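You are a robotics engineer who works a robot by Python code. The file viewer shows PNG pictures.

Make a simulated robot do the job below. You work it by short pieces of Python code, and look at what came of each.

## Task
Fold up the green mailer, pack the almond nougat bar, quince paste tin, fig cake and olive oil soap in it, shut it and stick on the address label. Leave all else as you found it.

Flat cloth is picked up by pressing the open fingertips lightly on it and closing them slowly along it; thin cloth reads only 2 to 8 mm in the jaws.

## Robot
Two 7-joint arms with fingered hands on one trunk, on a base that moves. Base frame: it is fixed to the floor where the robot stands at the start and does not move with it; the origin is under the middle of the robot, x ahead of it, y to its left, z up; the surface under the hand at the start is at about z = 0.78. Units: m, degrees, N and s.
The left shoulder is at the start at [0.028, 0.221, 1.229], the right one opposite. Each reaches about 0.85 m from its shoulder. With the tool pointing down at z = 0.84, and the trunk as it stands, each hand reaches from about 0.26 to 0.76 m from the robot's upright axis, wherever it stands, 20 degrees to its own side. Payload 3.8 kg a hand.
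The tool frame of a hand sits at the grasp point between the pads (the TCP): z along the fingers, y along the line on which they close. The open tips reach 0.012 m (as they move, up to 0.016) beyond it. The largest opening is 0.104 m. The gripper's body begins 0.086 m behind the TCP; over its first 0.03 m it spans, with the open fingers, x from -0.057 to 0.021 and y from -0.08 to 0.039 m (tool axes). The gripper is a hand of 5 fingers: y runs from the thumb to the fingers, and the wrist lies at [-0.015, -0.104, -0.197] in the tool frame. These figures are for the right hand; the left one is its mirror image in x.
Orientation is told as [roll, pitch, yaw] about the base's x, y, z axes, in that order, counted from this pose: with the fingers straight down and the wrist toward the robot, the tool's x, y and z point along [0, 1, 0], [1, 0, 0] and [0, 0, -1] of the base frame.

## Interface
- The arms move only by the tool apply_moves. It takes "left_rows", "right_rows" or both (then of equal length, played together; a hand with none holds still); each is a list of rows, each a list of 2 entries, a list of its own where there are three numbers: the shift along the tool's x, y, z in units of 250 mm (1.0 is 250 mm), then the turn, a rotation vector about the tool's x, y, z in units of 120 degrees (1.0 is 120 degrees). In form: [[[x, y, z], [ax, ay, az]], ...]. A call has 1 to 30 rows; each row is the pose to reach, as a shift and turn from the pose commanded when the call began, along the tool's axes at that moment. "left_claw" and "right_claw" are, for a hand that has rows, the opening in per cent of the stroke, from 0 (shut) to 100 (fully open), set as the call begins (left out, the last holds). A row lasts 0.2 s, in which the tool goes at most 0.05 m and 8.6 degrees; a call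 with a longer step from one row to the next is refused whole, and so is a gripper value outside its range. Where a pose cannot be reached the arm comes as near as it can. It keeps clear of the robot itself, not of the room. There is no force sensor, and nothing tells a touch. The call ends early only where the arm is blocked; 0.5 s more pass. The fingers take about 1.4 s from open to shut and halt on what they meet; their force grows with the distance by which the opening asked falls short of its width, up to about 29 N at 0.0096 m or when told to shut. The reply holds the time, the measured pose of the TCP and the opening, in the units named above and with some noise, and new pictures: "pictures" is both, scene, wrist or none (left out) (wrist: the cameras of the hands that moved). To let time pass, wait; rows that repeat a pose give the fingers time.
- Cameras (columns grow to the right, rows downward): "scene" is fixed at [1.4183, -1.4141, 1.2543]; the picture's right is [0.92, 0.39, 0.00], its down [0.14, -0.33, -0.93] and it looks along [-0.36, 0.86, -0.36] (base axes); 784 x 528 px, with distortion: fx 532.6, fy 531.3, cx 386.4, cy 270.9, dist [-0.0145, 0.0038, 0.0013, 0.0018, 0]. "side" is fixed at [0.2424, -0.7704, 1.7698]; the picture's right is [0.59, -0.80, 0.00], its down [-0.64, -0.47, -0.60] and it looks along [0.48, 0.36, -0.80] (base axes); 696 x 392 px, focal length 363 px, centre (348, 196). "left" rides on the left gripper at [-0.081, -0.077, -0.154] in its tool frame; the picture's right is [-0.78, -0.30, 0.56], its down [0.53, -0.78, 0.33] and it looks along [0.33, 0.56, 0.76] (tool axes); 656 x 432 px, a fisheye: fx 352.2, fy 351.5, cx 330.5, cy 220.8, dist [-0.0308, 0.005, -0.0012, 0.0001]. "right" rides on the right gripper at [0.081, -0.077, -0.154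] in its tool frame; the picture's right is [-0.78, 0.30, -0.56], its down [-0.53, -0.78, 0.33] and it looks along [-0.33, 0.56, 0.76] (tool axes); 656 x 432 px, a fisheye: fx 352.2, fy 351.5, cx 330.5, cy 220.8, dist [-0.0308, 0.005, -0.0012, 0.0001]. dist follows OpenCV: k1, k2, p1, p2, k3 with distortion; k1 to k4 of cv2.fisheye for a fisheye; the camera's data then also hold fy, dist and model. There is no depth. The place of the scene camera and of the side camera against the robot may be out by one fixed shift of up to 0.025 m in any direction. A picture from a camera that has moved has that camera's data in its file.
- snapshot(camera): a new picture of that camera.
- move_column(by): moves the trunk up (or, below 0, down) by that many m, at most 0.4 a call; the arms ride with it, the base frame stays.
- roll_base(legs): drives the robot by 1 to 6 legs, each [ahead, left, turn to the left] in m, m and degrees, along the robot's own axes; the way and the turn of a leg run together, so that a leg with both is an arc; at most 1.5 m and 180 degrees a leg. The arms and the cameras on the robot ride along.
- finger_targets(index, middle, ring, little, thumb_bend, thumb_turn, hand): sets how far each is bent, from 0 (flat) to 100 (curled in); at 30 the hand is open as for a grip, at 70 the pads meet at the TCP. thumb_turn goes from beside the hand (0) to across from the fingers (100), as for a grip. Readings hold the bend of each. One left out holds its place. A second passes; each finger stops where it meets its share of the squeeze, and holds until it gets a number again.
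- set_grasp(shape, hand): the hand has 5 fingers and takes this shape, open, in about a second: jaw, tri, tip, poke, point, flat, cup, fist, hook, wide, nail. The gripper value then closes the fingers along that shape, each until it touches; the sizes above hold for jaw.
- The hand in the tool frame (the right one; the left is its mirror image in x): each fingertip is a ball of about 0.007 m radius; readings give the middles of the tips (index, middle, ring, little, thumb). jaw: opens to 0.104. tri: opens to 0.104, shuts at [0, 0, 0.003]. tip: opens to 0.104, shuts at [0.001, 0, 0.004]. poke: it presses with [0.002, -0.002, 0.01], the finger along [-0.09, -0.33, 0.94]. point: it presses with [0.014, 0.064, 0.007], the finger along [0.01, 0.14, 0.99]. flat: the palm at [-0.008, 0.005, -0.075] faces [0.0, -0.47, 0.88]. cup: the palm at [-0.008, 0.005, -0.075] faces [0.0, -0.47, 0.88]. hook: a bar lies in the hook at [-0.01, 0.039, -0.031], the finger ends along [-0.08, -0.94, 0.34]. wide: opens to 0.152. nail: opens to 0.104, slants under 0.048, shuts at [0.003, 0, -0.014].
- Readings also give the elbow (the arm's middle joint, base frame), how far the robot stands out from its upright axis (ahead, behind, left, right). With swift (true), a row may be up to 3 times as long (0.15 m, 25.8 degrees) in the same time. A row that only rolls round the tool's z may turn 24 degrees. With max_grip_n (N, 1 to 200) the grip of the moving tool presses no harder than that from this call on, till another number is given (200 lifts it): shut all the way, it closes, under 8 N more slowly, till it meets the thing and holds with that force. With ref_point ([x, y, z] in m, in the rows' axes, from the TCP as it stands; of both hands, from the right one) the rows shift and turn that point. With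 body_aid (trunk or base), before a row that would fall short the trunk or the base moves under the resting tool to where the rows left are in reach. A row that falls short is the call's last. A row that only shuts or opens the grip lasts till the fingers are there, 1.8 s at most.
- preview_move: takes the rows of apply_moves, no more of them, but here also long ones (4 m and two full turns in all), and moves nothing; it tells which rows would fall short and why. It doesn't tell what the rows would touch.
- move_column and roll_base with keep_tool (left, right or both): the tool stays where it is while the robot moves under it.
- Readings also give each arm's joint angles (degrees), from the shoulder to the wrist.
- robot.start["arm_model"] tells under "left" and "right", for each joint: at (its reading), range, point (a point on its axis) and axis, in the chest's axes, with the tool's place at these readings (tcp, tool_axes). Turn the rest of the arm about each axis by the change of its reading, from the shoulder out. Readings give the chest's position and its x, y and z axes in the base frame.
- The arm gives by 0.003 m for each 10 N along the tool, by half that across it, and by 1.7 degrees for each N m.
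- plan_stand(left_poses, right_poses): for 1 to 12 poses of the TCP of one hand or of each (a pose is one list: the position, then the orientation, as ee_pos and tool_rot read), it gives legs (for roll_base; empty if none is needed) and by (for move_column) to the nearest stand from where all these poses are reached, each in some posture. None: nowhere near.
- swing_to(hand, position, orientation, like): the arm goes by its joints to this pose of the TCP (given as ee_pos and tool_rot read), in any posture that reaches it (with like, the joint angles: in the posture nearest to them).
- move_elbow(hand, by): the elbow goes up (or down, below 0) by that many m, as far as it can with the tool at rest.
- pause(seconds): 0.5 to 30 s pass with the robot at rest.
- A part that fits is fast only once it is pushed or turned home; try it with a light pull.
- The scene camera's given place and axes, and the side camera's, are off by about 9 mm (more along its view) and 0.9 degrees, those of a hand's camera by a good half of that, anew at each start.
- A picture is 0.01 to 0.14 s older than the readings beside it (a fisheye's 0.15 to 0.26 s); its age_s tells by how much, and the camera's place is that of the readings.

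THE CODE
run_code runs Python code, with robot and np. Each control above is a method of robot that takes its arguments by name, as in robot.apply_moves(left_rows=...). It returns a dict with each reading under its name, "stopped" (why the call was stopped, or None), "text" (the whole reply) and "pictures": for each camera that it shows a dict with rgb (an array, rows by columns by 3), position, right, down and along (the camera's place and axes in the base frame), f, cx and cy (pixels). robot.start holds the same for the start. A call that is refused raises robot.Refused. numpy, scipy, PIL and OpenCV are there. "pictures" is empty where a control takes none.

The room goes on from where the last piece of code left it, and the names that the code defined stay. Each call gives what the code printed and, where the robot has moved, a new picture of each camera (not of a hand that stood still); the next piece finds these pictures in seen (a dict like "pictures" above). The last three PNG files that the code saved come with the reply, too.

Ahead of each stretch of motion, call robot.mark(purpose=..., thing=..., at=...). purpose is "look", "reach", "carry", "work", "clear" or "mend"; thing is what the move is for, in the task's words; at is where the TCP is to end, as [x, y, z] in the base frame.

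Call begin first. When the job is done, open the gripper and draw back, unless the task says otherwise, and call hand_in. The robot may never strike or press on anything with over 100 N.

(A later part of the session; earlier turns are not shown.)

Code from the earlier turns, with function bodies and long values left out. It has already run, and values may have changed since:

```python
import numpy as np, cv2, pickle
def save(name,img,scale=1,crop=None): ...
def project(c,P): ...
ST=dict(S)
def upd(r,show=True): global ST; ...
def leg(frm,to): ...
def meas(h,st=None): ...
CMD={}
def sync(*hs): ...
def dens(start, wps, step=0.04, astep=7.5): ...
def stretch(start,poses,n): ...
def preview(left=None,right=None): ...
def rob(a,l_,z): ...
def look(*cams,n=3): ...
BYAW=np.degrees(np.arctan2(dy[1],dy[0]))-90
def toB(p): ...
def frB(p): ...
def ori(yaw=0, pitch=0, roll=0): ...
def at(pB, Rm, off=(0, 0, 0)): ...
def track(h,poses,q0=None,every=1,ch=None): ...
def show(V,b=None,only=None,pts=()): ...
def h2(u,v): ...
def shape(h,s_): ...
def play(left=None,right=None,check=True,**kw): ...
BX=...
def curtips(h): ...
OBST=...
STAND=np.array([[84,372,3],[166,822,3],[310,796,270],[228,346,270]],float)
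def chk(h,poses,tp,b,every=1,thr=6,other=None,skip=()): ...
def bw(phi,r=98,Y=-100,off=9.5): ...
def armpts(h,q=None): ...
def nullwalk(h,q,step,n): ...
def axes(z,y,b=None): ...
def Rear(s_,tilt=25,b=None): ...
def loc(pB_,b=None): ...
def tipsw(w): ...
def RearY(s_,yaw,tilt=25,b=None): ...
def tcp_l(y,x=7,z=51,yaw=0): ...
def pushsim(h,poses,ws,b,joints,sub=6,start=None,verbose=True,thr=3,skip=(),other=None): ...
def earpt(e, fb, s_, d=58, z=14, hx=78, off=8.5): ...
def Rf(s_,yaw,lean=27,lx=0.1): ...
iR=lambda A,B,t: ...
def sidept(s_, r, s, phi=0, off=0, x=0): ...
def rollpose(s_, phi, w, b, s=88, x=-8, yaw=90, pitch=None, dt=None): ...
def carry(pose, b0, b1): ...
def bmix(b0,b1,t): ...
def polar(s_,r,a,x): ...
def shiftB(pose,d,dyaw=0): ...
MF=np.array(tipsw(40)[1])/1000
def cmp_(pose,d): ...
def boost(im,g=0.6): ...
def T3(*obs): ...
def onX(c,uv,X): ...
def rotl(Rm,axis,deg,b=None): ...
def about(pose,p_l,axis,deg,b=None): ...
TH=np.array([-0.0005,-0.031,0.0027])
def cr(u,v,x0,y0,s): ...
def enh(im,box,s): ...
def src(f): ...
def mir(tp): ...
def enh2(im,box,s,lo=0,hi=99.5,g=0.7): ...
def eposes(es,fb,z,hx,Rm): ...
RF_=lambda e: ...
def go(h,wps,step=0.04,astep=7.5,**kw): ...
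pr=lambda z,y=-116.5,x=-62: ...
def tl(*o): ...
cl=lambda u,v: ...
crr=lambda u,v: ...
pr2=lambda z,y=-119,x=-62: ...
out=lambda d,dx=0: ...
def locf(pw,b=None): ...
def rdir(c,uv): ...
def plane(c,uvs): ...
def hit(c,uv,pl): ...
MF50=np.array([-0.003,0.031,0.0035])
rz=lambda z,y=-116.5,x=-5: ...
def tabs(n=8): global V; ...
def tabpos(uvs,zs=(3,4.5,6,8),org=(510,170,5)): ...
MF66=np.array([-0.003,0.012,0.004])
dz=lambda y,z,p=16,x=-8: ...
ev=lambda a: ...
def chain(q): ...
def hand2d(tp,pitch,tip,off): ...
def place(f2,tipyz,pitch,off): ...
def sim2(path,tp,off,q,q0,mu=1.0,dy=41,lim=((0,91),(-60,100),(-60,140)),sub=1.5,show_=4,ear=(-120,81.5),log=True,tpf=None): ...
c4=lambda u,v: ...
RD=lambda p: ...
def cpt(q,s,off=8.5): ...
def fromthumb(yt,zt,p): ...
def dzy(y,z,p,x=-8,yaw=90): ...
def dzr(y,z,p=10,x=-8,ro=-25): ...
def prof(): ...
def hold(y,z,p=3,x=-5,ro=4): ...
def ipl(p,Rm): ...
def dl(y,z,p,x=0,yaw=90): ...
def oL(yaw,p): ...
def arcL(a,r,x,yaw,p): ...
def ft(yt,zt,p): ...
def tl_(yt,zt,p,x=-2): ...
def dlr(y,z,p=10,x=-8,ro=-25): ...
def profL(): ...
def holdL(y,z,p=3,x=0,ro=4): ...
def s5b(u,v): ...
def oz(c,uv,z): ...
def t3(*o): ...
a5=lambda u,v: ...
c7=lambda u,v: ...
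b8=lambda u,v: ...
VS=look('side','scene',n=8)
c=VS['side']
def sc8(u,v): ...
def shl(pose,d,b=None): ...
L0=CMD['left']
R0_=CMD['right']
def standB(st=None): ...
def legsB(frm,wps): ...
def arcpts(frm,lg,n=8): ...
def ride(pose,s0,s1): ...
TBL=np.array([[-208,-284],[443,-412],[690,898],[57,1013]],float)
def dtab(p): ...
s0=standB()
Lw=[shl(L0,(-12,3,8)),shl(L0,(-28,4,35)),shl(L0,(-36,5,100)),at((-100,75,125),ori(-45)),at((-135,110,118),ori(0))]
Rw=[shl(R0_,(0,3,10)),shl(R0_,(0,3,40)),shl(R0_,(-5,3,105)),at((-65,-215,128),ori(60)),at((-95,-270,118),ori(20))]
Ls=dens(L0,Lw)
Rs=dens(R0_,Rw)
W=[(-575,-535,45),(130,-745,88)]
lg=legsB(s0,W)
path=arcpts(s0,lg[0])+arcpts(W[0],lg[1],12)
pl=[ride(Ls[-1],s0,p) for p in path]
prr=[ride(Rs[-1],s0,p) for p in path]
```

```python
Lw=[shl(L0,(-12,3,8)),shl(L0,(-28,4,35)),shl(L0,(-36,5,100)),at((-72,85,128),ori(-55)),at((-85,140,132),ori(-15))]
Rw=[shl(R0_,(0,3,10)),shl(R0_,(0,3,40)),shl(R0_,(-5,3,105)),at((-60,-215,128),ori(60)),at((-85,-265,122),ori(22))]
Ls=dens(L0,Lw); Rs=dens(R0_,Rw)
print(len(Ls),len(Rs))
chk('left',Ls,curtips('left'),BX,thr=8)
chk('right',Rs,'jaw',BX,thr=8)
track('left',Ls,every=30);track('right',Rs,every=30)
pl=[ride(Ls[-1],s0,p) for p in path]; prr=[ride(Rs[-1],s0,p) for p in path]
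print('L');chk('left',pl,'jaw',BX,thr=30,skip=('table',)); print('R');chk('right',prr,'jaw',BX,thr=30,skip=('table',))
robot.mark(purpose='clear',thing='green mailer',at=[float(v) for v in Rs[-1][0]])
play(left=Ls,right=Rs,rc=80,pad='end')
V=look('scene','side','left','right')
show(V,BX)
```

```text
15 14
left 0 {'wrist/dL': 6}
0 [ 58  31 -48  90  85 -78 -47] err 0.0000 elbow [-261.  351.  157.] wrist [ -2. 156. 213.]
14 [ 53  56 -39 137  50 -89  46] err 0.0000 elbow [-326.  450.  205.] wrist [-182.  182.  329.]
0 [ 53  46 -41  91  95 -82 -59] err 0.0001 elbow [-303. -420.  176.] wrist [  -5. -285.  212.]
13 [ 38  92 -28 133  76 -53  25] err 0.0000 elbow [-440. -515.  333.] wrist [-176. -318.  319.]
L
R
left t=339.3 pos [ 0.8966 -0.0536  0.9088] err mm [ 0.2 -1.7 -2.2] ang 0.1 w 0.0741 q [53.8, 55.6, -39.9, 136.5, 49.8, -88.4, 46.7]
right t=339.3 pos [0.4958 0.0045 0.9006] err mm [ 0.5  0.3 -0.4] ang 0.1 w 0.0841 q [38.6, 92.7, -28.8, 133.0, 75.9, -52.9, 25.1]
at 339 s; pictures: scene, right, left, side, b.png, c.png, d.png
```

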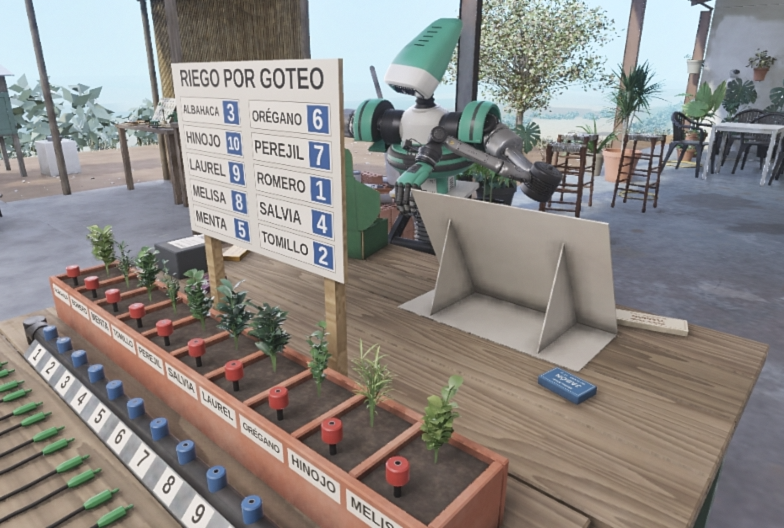

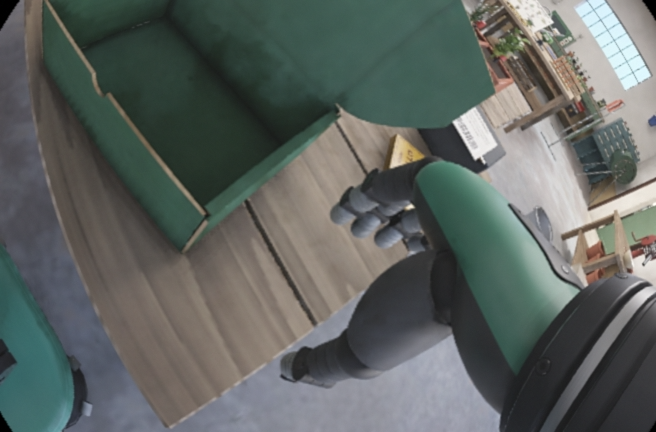

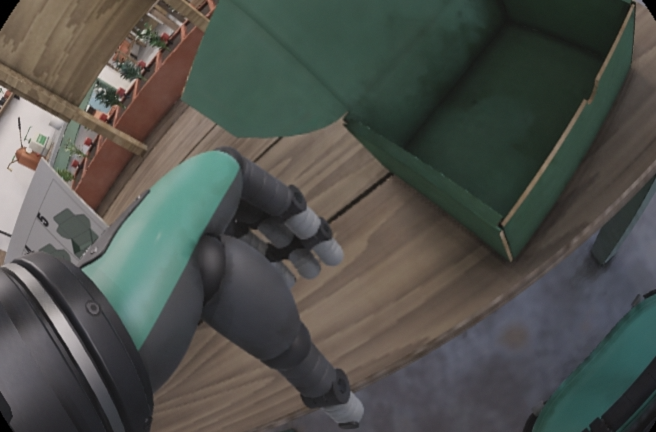

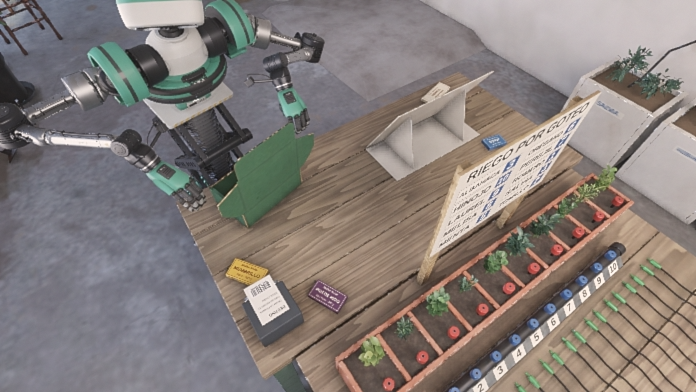

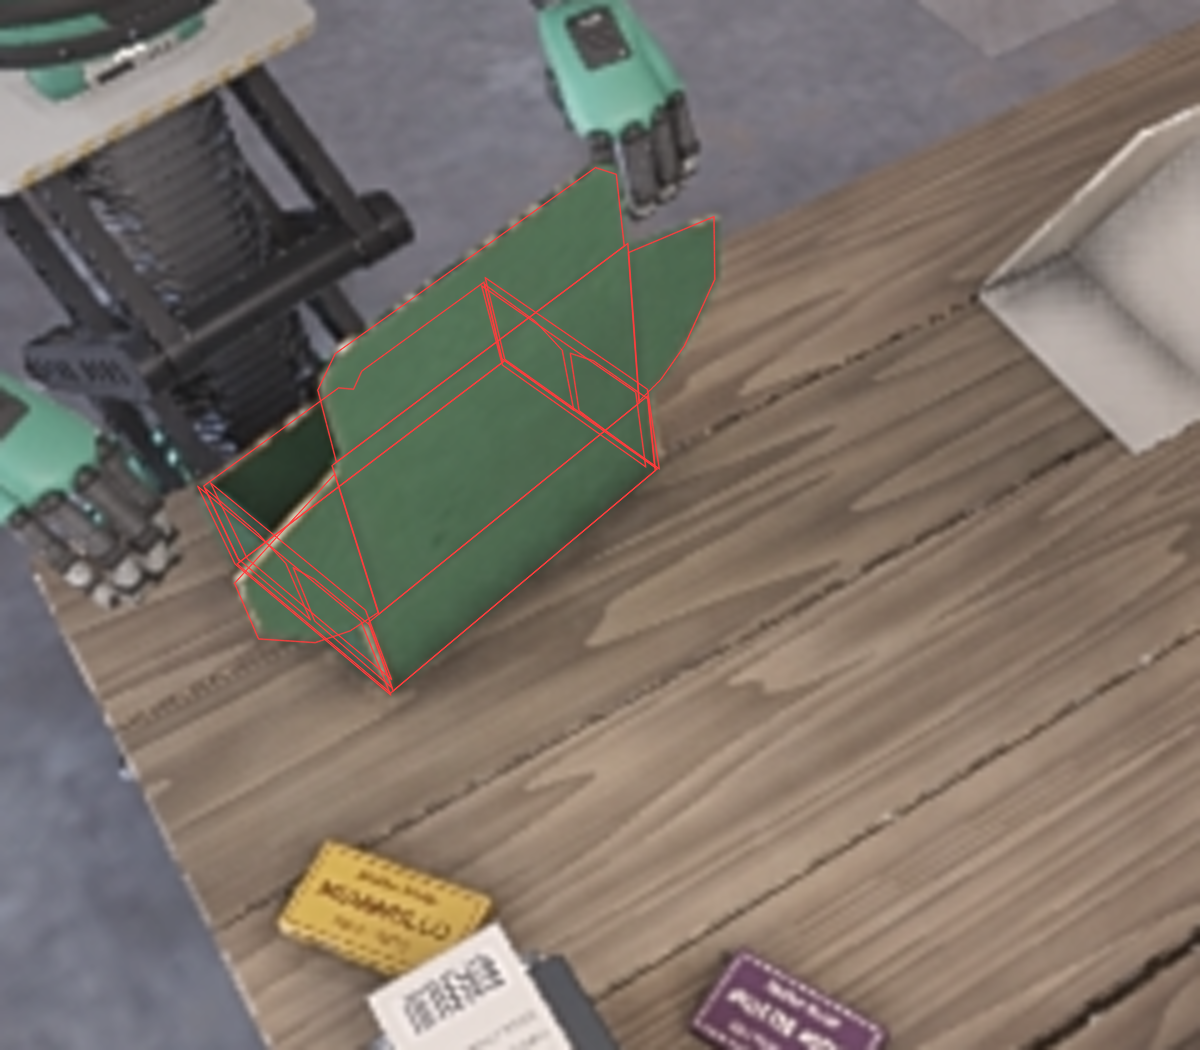

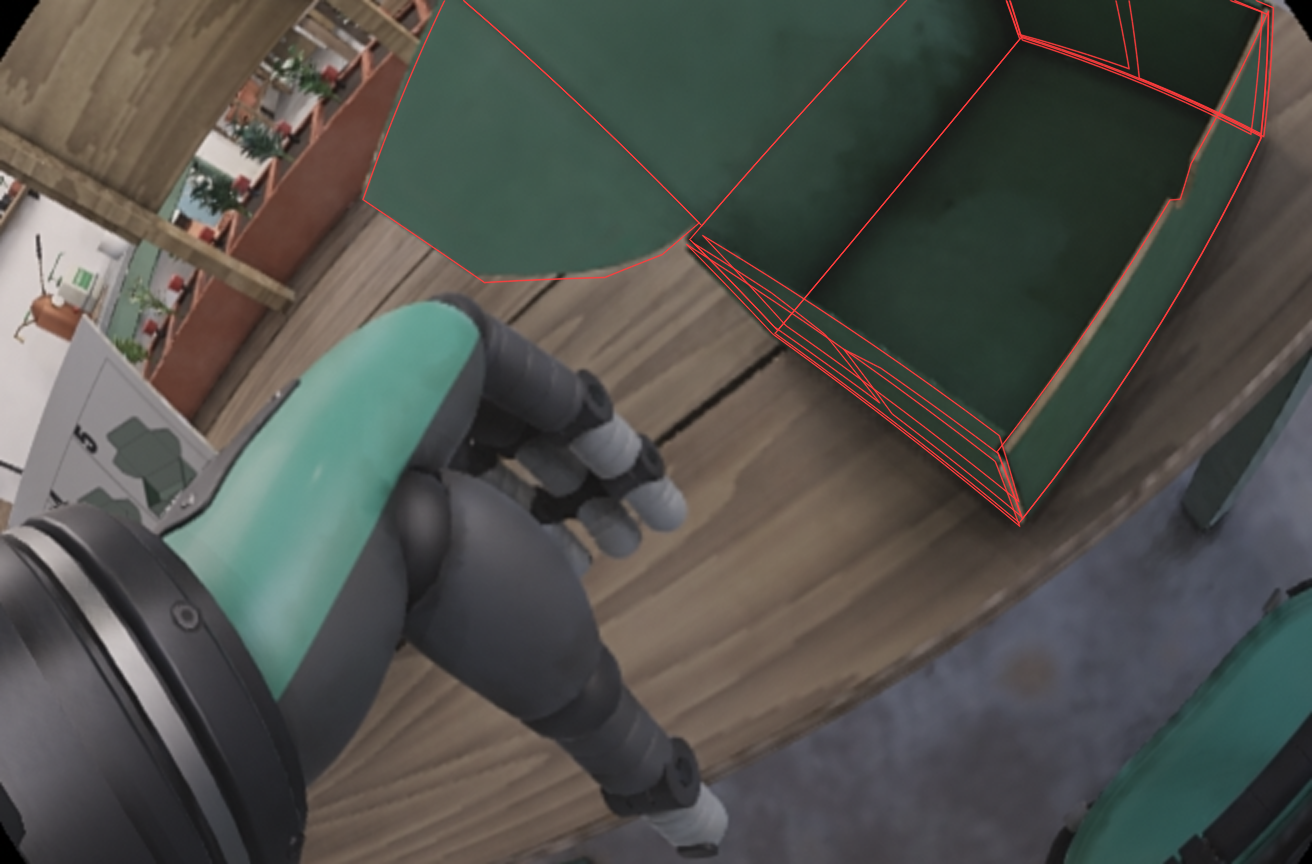

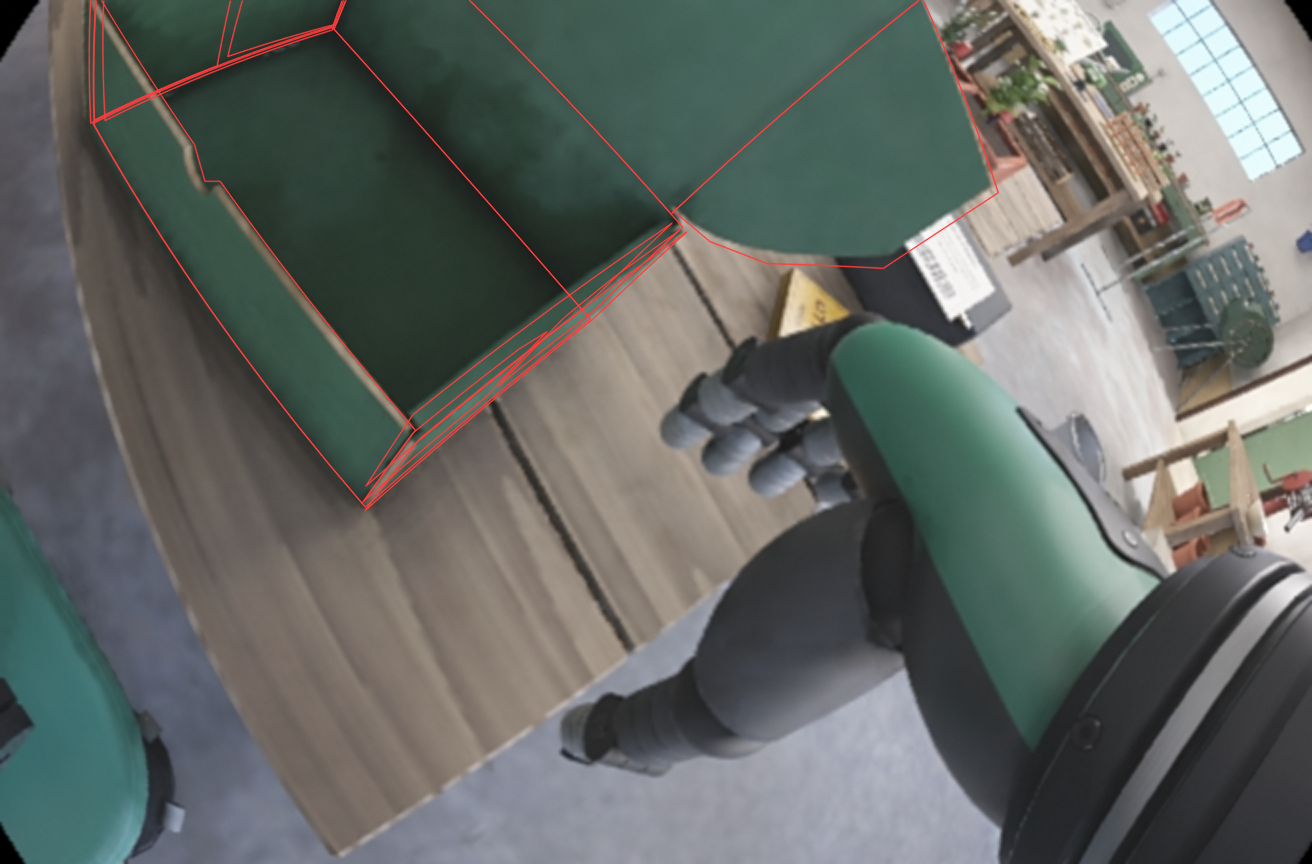

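```python
TIN=dict(c=np.array([190.5,-274.0]),yaw=23.5,L=115,W=60,H=19)
FIG=dict(c=np.array([407.0,-156.0]),yaw=14.3,L=97,W=54,H=18)
robot.mark(purpose='reach',thing='quince paste tin and fig cake',at=[float(v) for v in frB(np.array([0.190,-0.274,0.02]))])
shape('left','jaw')
s0=standB()
lg=legsB(s0,W)
r=robot.roll_base(legs=lg); upd(r,False); sync('left','right')
print(r['stopped'],r['text'][:300]); print(standB())
for h in ('left','right'): print(h,np.round(toB(meas(h)[0])*1000))
V=look('side','left','right')
save('a.png',V['left']['rgb'],2); save('b.png',V['right']['rgb'],2)
```

```text
jaw [31.0, 32.0, 34.0, 36.0, 34.0, 97.0] [[-0.0059, 0.0564, 0.0026], [0.0103, 0.0567, 0.0052], [0.0268, 0.0527, 0.0031], [0.0436, 0.0504, -0.0158], [-0.0008, -0.0604, 0.001]]
None time_s: 348.2
left_ee_pos: [0.4465, -0.0885, 0.9094]
left_tool_rot: [-0.2, 0.1, -26.1]
left_grip_width: 0.0976
left_shape: jaw
left_bend: [31.0, 30.0, 30.0, 30.0, 34.0, 97.0]
left_fingertips: [[-0.0059, 0.0564, 0.0026], [0.0109, 0.059, 0.0039], [0.0273, 0.0593, 0.0006], [0.0428, 0.0572, -0.0195], [-
(np.float64(128.16973107677535), np.float64(-751.9091565174757), np.float64(87.25997339005164))
left [  14. -301.  130.]
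right [ 416. -324.  121.]
at 351 s; pictures: scene, right, left, side, a.png, b.png
```

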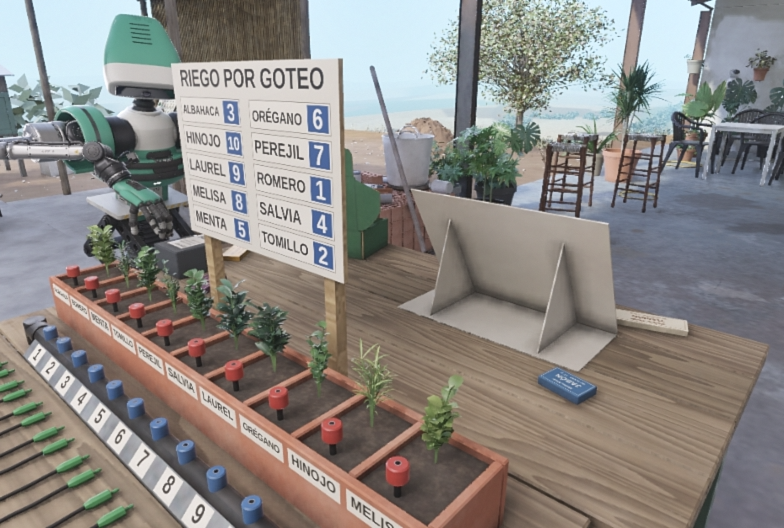

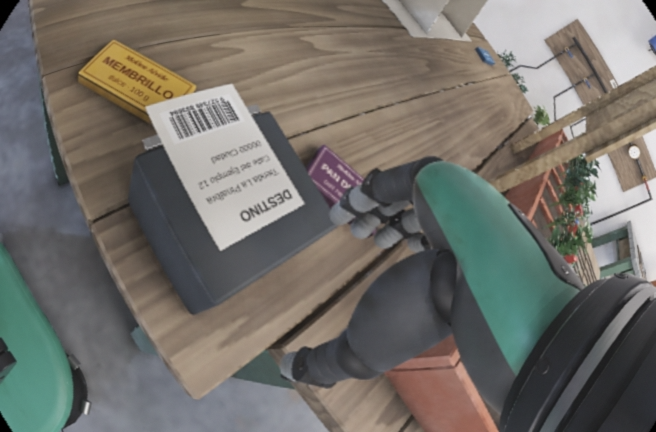

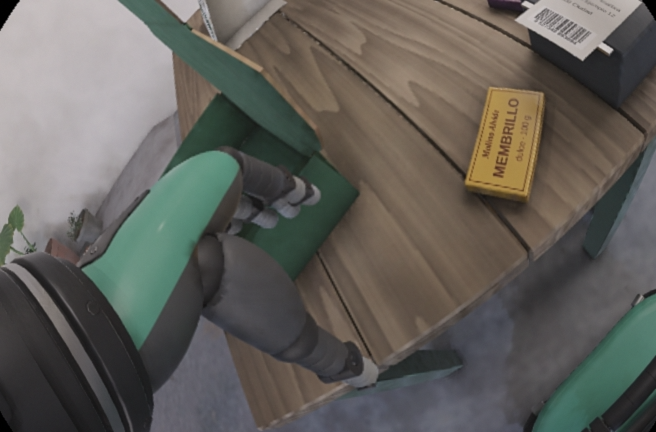

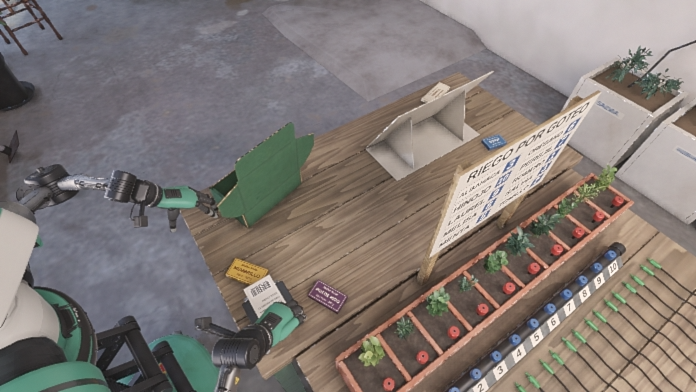

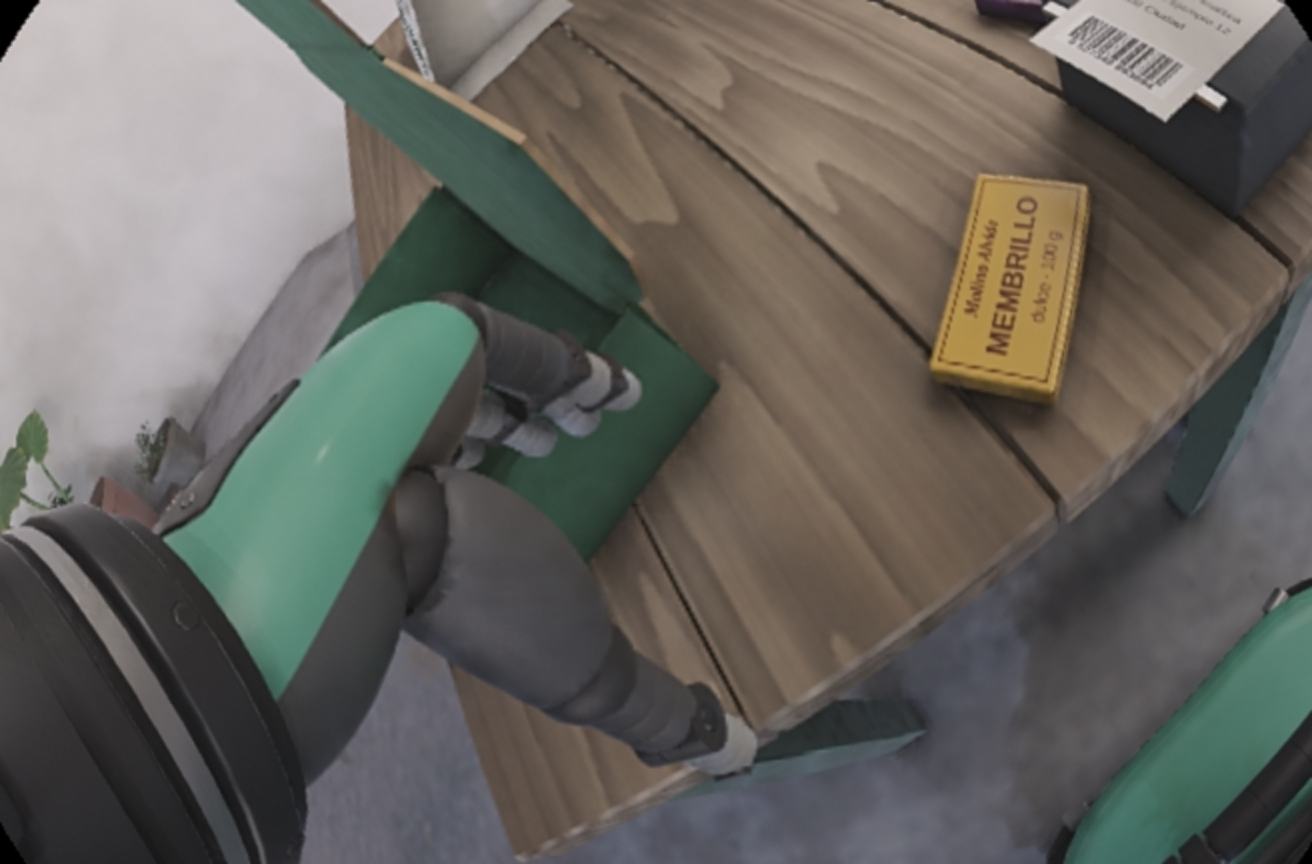

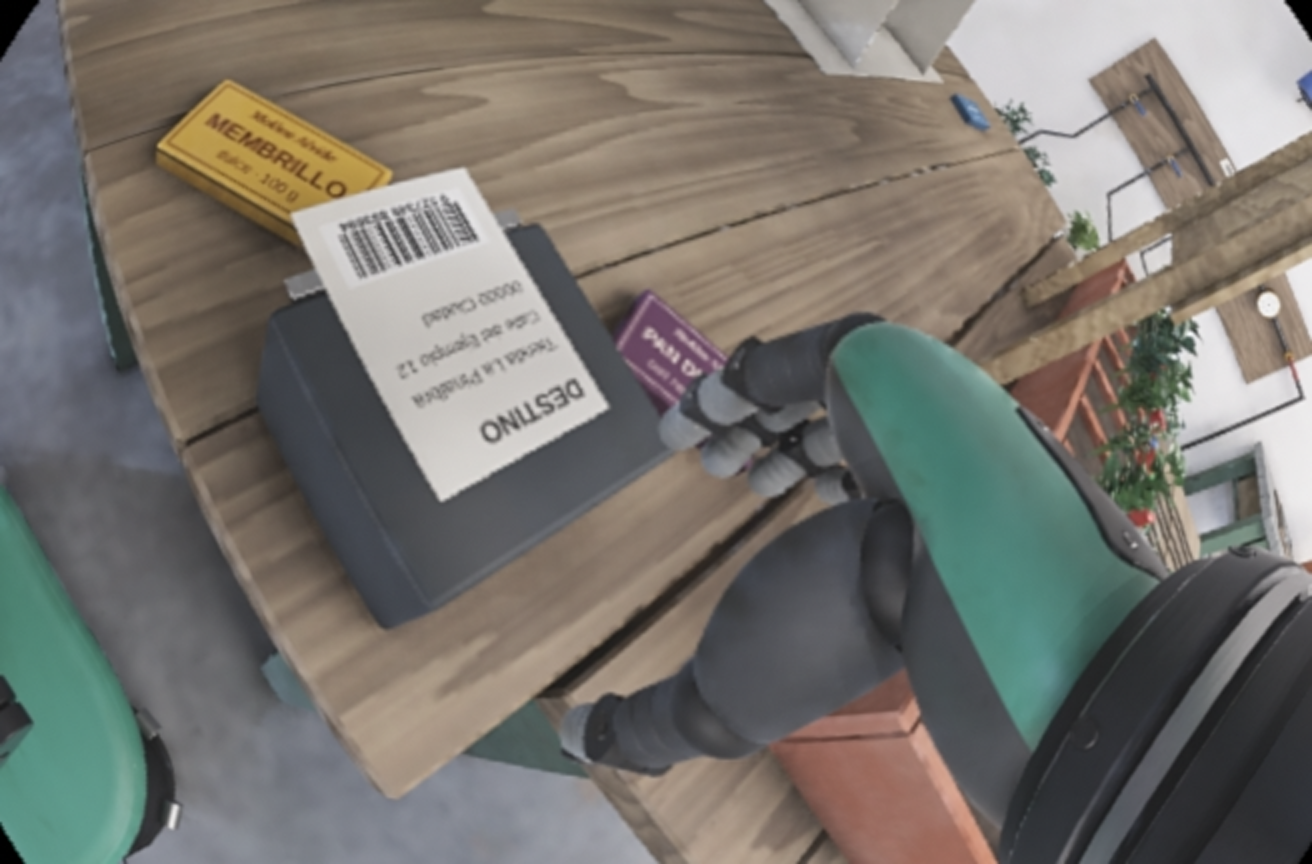

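```python
l_,r_,s_=V['left'],V['right'],VS['side']
VE=V
print('tinA',t3((l_,h2(930,362)),(r_,h2(228,80))),t3((l_,h2(930,362)),(r_,h2(228,80)),(s_,sc8(166,100))))
print('tinB',t3((l_,h2(1057,392)),(r_,h2(157,146))),t3((l_,h2(1057,392)),(r_,h2(157,146)),(s_,sc8(80,240))))
print('tinD',t3((l_,h2(980,174)),(r_,h2(393,170))),t3((l_,h2(980,174)),(r_,h2(393,170)),(s_,sc8(437,205))))
print('tinBb',t3((l_,h2(1054,404)),(r_,h2(158,165))))
print('tin on z',[np.round(oz(l_,h2(*p),18)) for p in [(930,362),(1057,392),(1089,184),(980,174)]],[np.round(oz(r_,h2(*p),18)) for p in [(228,80),(157,146),(393,170)]])
print('lab n+',t3((l_,h2(1030,41)),(r_,h2(466,168))),t3((l_,h2(1030,41)),(r_,h2(466,168)),(s_,sc8(437,235))))
print('lab n-',t3((l_,h2(1165,122)),(r_,h2(291,213))),t3((l_,h2(1165,122)),(r_,h2(291,213)),(s_,sc8(226,356))))
print('lab f+',t3((r_,h2(609,406)),(s_,sc8(600,514))),'f-',t3((r_,h2(441,501)),(s_,sc8(381,650))))
print('bar -',t3((l_,h2(1225,100)),(r_,h2(287,283))),'disp bottom',t3((l_,h2(1237,217)),(r_,h2(259,400))))
print('fig',t3((r_,h2(649,290)),(s_,sc8(828,278))),t3((r_,h2(614,341)),(s_,sc8(745,402))))
print('fig',oz(r_,h2(649,290),18),oz(r_,h2(614,341),18))
print('crack end',t3((l_,h2(1057,505)),(r_,h2(84,152))),t3((l_,h2(1290,272)),(r_,h2(180,443))))
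save('a.png',enh2(l_['rgb'],(480,0,656,130),7,0,99.9,0.7))
save('b.png',enh2(r_['rgb'],(110,60,380,330),4,0,99.9,0.8))
```

```text
tinA [ 126.  -267.5   13.5] [ 125.3 -268.5   15.4]
tinB [ 148.8 -320.6   12.9] [ 148.6 -321.9   14.4]
tinD [ 223.4 -223.2   13.3] [ 224.6 -222.3   11.4]
tinBb [ 148.2 -318.8   -2.4]
tin on z [array([ 125., -268.,   18.]), array([ 147., -322.,   18.]), array([ 244., -276.,   18.]), array([ 221., -226.,   18.])] [array([ 130., -272.,   18.]), array([ 153., -323.,   18.]), array([ 226., -227.,   18.])]
lab n+ [ 268.8 -239.2   73.3] [ 268.  -240.3   74.4]
lab n- [ 253.7 -314.7   73.4] [ 252.9 -316.    74.7]
lab f+ [ 381.1 -263.6   75. ] f- [ 367.2 -340.1   78.4]
bar - [ 278.6 -332.8   76.3] disp bottom [ 284.4 -342.4    0. ]
fig [ 351.7 -141.    13.9] [ 364.5 -193.1   20.2]
fig [ 351.9 -145.3   18. ] [ 361.7 -188.7   18. ]
crack end [ 114.8 -348.1   -4.5] [ 277.3 -379.1   -5.5]
at 351 s; pictures: a.png, b.png
```

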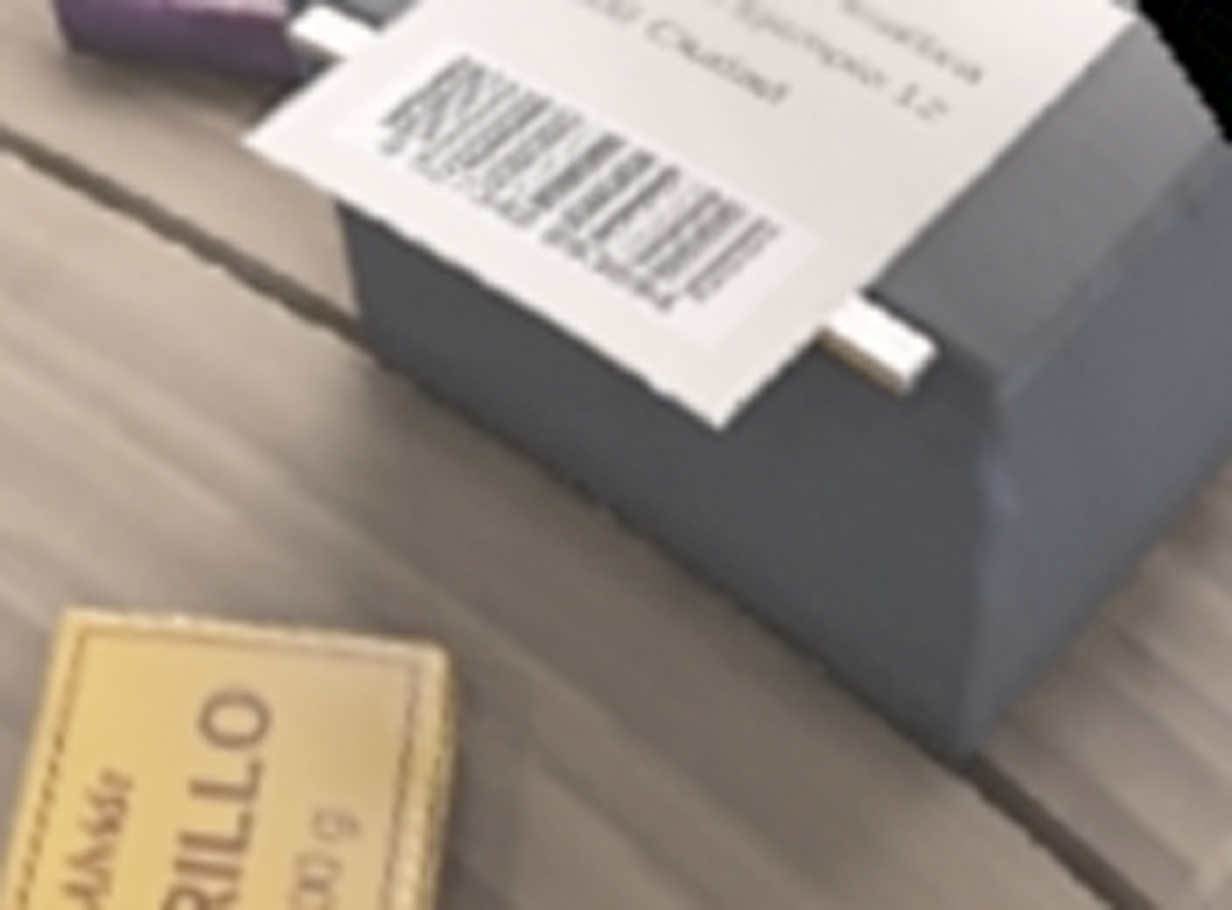

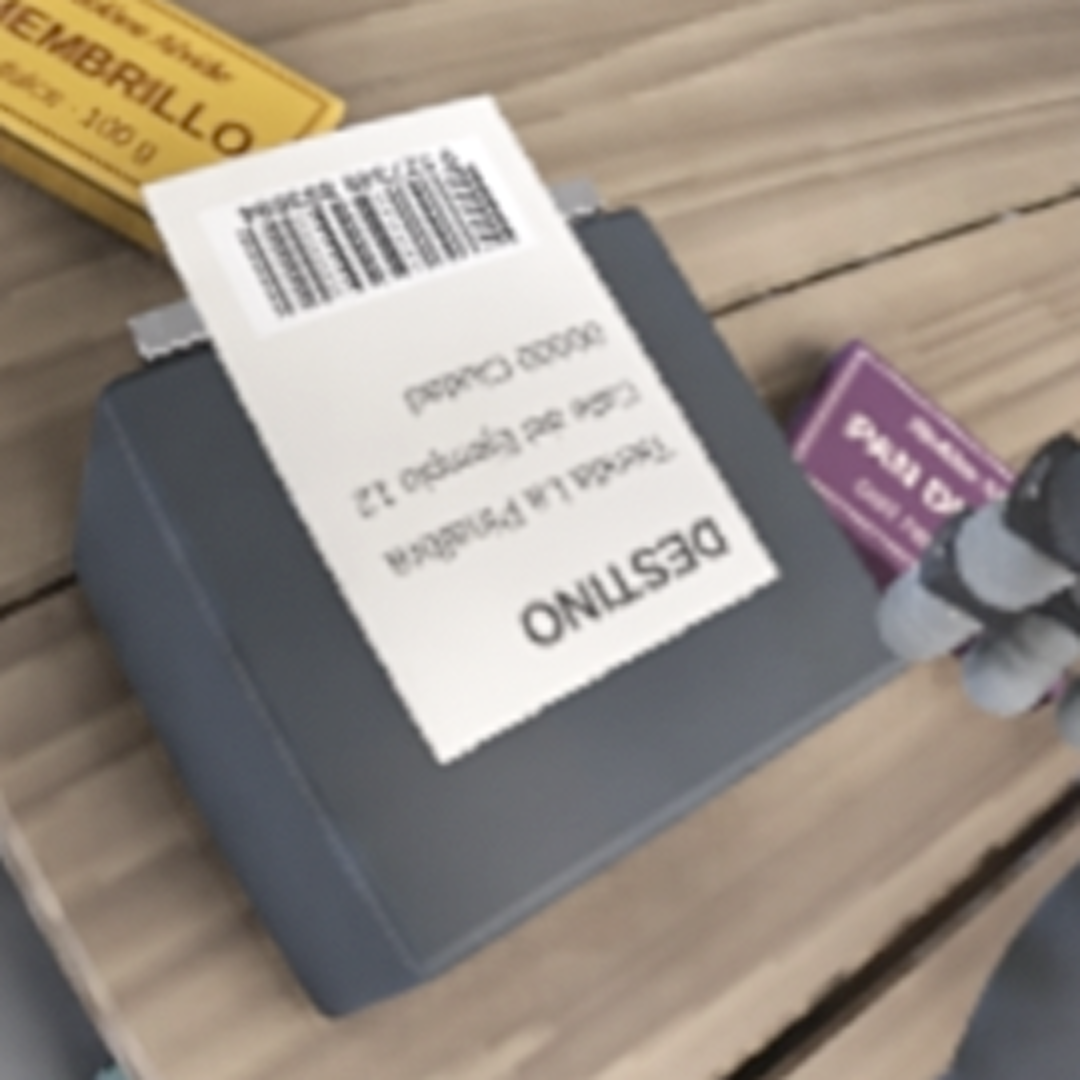

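```python
TIN=dict(c=np.array([186.3,-272.0]),yaw=24.4,L=107,W=58,H=16)
FIG=dict(c=np.array([406.0,-156.0]),yaw=14.3,L=96,W=54,H=17)
def rect(o,m=0):
    a=np.radians(o['yaw']); u=np.array([np.cos(a),np.sin(a)]); v=np.array([-u[1],u[0]])
    return np.array([o['c']+i*u*(o['L']/2+m)+j*v*(o['W']/2+m) for i,j in ((-1,1),(1,1),(1,-1),(-1,-1))])
OBST['tin']=(rect(TIN),0,16); OBST['fig']=(rect(FIG),0,17)
OBST['disp']=(np.array([[305,-226],[407,-247],[387,-364],[282,-343]],float),0,75)
OBST['label']=(np.array([[268,-239],[381,-263],[367,-340],[253,-315]],float),72,76)
OBST['table']=(TBL[[3,2,1,0]].copy(),-40,0)
print(MF,MF50,MF66,TH); print(np.round(curtips('right'),4))
def udir(a): return np.array([np.cos(np.radians(a)),np.sin(np.radians(a))])
def gp(o,yaw,z,d=0):
    p=o['c']+d*udir(yaw+90)
    return at((p[0],p[1],z),ori(yaw))
gl=lambda z: gp(TIN,TIN['yaw']+90,z,-4)
gr=lambda z: gp(FIG,FIG['yaw']+90,z,4)
L0=CMD['left'];R0_=CMD['right']
Lw=[at((90,-300,125),ori(90)),gl(100),gl(60)]
Rw=[at((408,-230,121),ori(106)),gr(105),gr(60)]
Ls=dens(L0,Lw); Rs=dens(R0_,Rw); print(len(Ls),len(Rs))
tpR=curtips('right'); tpL=mir(tpR)
chk('left',Ls+[gl(40),gl(17)],tpL,BX,thr=25,skip=('table',))
chk('right',Rs+[gr(40),gr(17)],tpR,BX,thr=25,skip=('table',))
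track('left',Ls+[gl(40),gl(17)],every=30);track('right',Rs+[gr(40),gr(17)],every=30)
n=max(len(Ls),len(Rs))
Ls2=stretch(L0,Ls,n); Rs2=stretch(R0_,Rs,n)
preview(left=Ls2+[gl(40),gl(17)],right=Rs2+[gr(40),gr(17)])
```

```text
[-0.011   0.0266  0.0076] [-0.003   0.031   0.0035] [-0.003  0.012  0.004] [-0.0005 -0.031   0.0027]
[[  5.6  48.5   3.7]
 [-10.5  47.8   3.9]
 [-28.   48.7  -0.1]
 [-43.5  49.3 -15.5]
 [  0.7 -49.7   2.5]]
8 7
left 0 {'middle2/dR': 9, 'ring2/dR': 10, 'middle1/dR': 12, 'little2/dR': 12, 'index2/dR': 14, 'index1/dR': 14, 'ringT/dR': 17, 'middleT/dR': 18, 'littleT/dR': 20, 'ring1/dR': 24, 'indexT/dR': 25}
left 1 {'middle1/dR': -6, 'middle2/dR': -6, 'index2/dR': -1, 'index1/dR': -1, 'ring2/dR': 9, 'ring1/dR': 11, 'little2/dR': 13, 'indexT/dR': 14, 'middleT/dR': 18, 'palm/dR': 22, 'little1/dR': 25}
left 2 {'middle1/dR': 6, 'middle2/dR': 8, 'index2/dR': 10, 'index1/dR': 11, 'ring1/dR': 14, 'ring2/dR': 15, 'palm/dR': 18, 'little2/dR': 18, 'indexT/dR': 19, 'little1/dR': 19}
left 3 {'ring1/dR': 17, 'palm/dR': 19, 'little1/dR': 20, 'middle1/dR': 21, 'little2/dR': 23}
left 8 {'middleT/tin': 20, 'indexT/tin': 21, 'thumbT/tin': 22, 'ringT/tin': 24}
left 9 {'middleT/tin': 11, 'ring2/tin': 12, 'index2/tin': 12, 'indexT/tin': 12, 'ringT/tin': 12, 'thumb2/tin': 13, 'middle2/tin': 13, 'thumbT/tin': 13, 'littleT/tin': 19, 'little2/tin': 22}
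right 7 {'indexT/fig': 21, 'middleT/fig': 21, 'thumbT/fig': 23, 'ringT/fig': 24}
right 8 {'middleT/fig': 13, 'index2/fig': 14, 'indexT/fig': 14, 'ringT/fig': 14, 'thumb2/fig': 15, 'middle2/fig': 15, 'thumbT/fig': 15, 'ring2/fig': 17, 'littleT/fig': 20, 'little2/fig': 21}
0 [ 57  48 -45 136  43 -96  55] err 0.0000 elbow [-281. -498.  191.] wrist [   2. -399.  326.]
9 [  80   13  -88  100   35 -105  109] err 0.0000 elbow [-109. -401.  219.] wrist [ 219. -372.  214.]
0 [ 39  79 -26 127  70 -64  23] err 0.0000 elbow [ 641. -658.  275.] wrist [ 459. -387.  319.]
8 [ 51  47 -39  94  51 -64  13] err 0.0000 elbow [ 564. -558.  174.] wrist [ 442. -254.  214.]
at 353 s; pictures: scene, side
```

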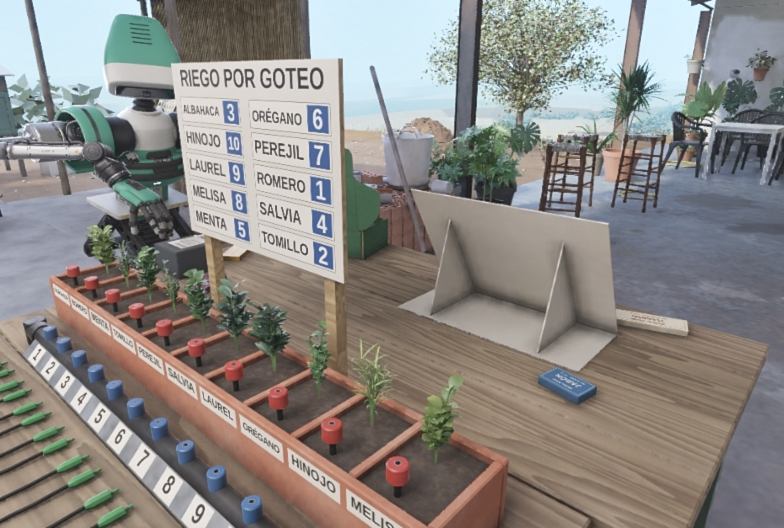

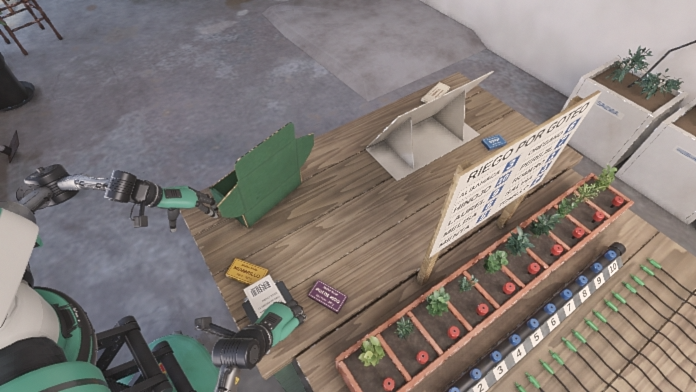

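```python
Lw=[at((40,-332,120),ori(78)),at((110,-328,105),ori(96)),gl(85),gl(55)]
Rw=[at((408,-230,121),ori(106)),gr(105),gr(55)]
Ls=dens(L0,Lw); Rs=dens(R0_,Rw); print(len(Ls),len(Rs))
chk('left',Ls,'jaw',BX,thr=18,skip=('table',))
n=max(len(Ls),len(Rs))
Ls2=stretch(L0,Ls,n); Rs2=stretch(R0_,Rs,n)
print(preview(left=Ls2+[gl(35),gl(17)],right=Rs2+[gr(35),gr(17)]))
```

```text
9 7
every row is in reach
left fingertips at the last pose, as now bent (base frame): [[0.509, -0.257, 0.793], [0.506, -0.24, 0.792], [0.501, -0.224, 0.796], [0.495, -0.21, 0.815], [0.395, -0.284, 0.794]]
right fingertips at the last pose, as now bent (base frame): [[0.582, -0.483, 0.792], [0.584, -0.5, 0.792], [0.587, -0.517, 0.796], [0.589, -0.532, 0.811], [0.485, -0.5, 0.793]]
at 355 s; pictures: scene, side
```

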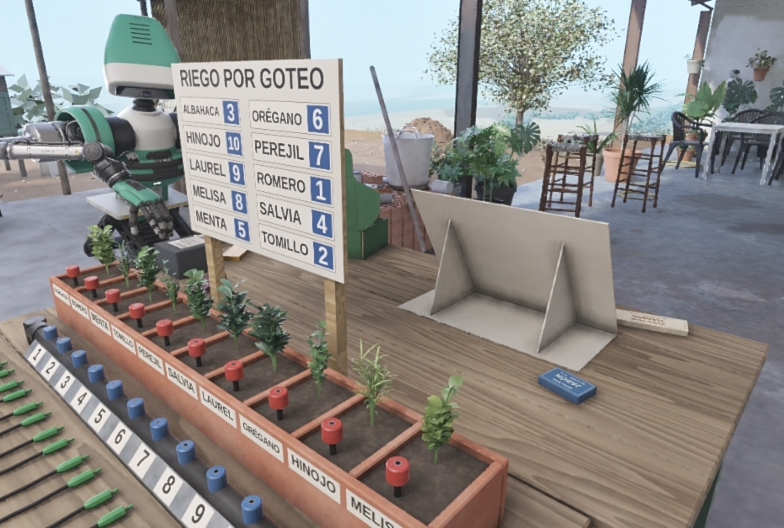

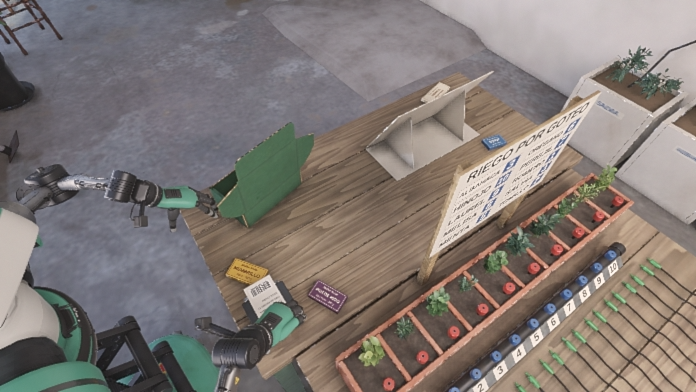

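```python
camL=lambda p:p[0]+p[1]@np.array([-0.081,-0.077,-0.154]); camR=lambda p:p[0]+p[1]@np.array([0.081,-0.077,-0.154])
print([int(1000*np.linalg.norm(camL(a)-camR(b_))) for a,b_ in zip(Ls2,Rs2)])
sync('left','right')
robot.mark(purpose='reach',thing='quince paste tin and fig cake',at=[float(v) for v in gl(17)[0]])
play(left=Ls2,right=Rs2,lc=76,rc=72)
V=look('side','left','right')
def ovl(c,polys,scale=2,name='a.png',g=None,crop=None):
    from PIL import Image, ImageDraw
    im=c['rgb'] if g is None else boost(c['rgb'],g)
    x0,y0=(0,0)
    if crop: x0,y0,x1,y1=crop; im=im[y0:y1,x0:x1]
    I=Image.fromarray(np.asarray(im).astype(np.uint8)).resize((im.shape[1]*scale,im.shape[0]*scale),Image.BICUBIC); d=ImageDraw.Draw(I)
    for P_ in polys:
        P_=np.asarray(P_,float)
        for i in range(len(P_)):
            seg=[P_[i]+(P_[(i+1)%len(P_)]-P_[i])*t for t in np.linspace(0,1,8)]
            uv=[np.ravel(project(c,frB(q/1000)))[:2] for q in seg]
            d.line([((u-x0+0.5)*scale-0.5,(v-y0+0.5)*scale-0.5) for u,v in uv],fill=(255,0,0),width=1)
    I.save(name)
def top(o,z=None): return np.c_[rect(o),np.full(4,o['H'] if z is None else z)]
ovl(V['left'],[top(TIN,15),top(FIG)],2,'a.png'); ovl(V['right'],[top(TIN,15),top(FIG)],2,'b.png')
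print(np.round(curtips('left'),1),np.round(curtips('right'),1))
```

```text
[276, 259, 228, 201, 181, 152, 116, 73, 72]
left t=358.0 pos [ 0.4527 -0.2669  0.8344] err mm [0.7 0.5 0.4] ang 0.2 w 0.0796 q [81.0, 12.5, -82.8, 101.9, 35.5, -110.0, 106.1]
right t=358.0 pos [ 0.5359 -0.4956  0.8354] err mm [ 1.  -2.4  1.4] ang 0.4 w 0.0756 q [54.9, 49.0, -39.5, 96.2, 53.9, -67.6, 13.8]
[[  6.7  47.3   3.7]
 [-11.1  47.2   4.1]
 [-27.5  46.9   0.1]
 [-42.8  46.7 -13.4]
 [ -0.3 -48.    2.8]] [[  5.9  44.8   2.9]
 [-10.7  45.9   4. ]
 [-27.7  44.8   0.3]
 [-41.2  46.4 -14. ]
 [  0.9 -46.    3. ]]
at 358 s; pictures: scene, right, left, side, a.png, b.png
```

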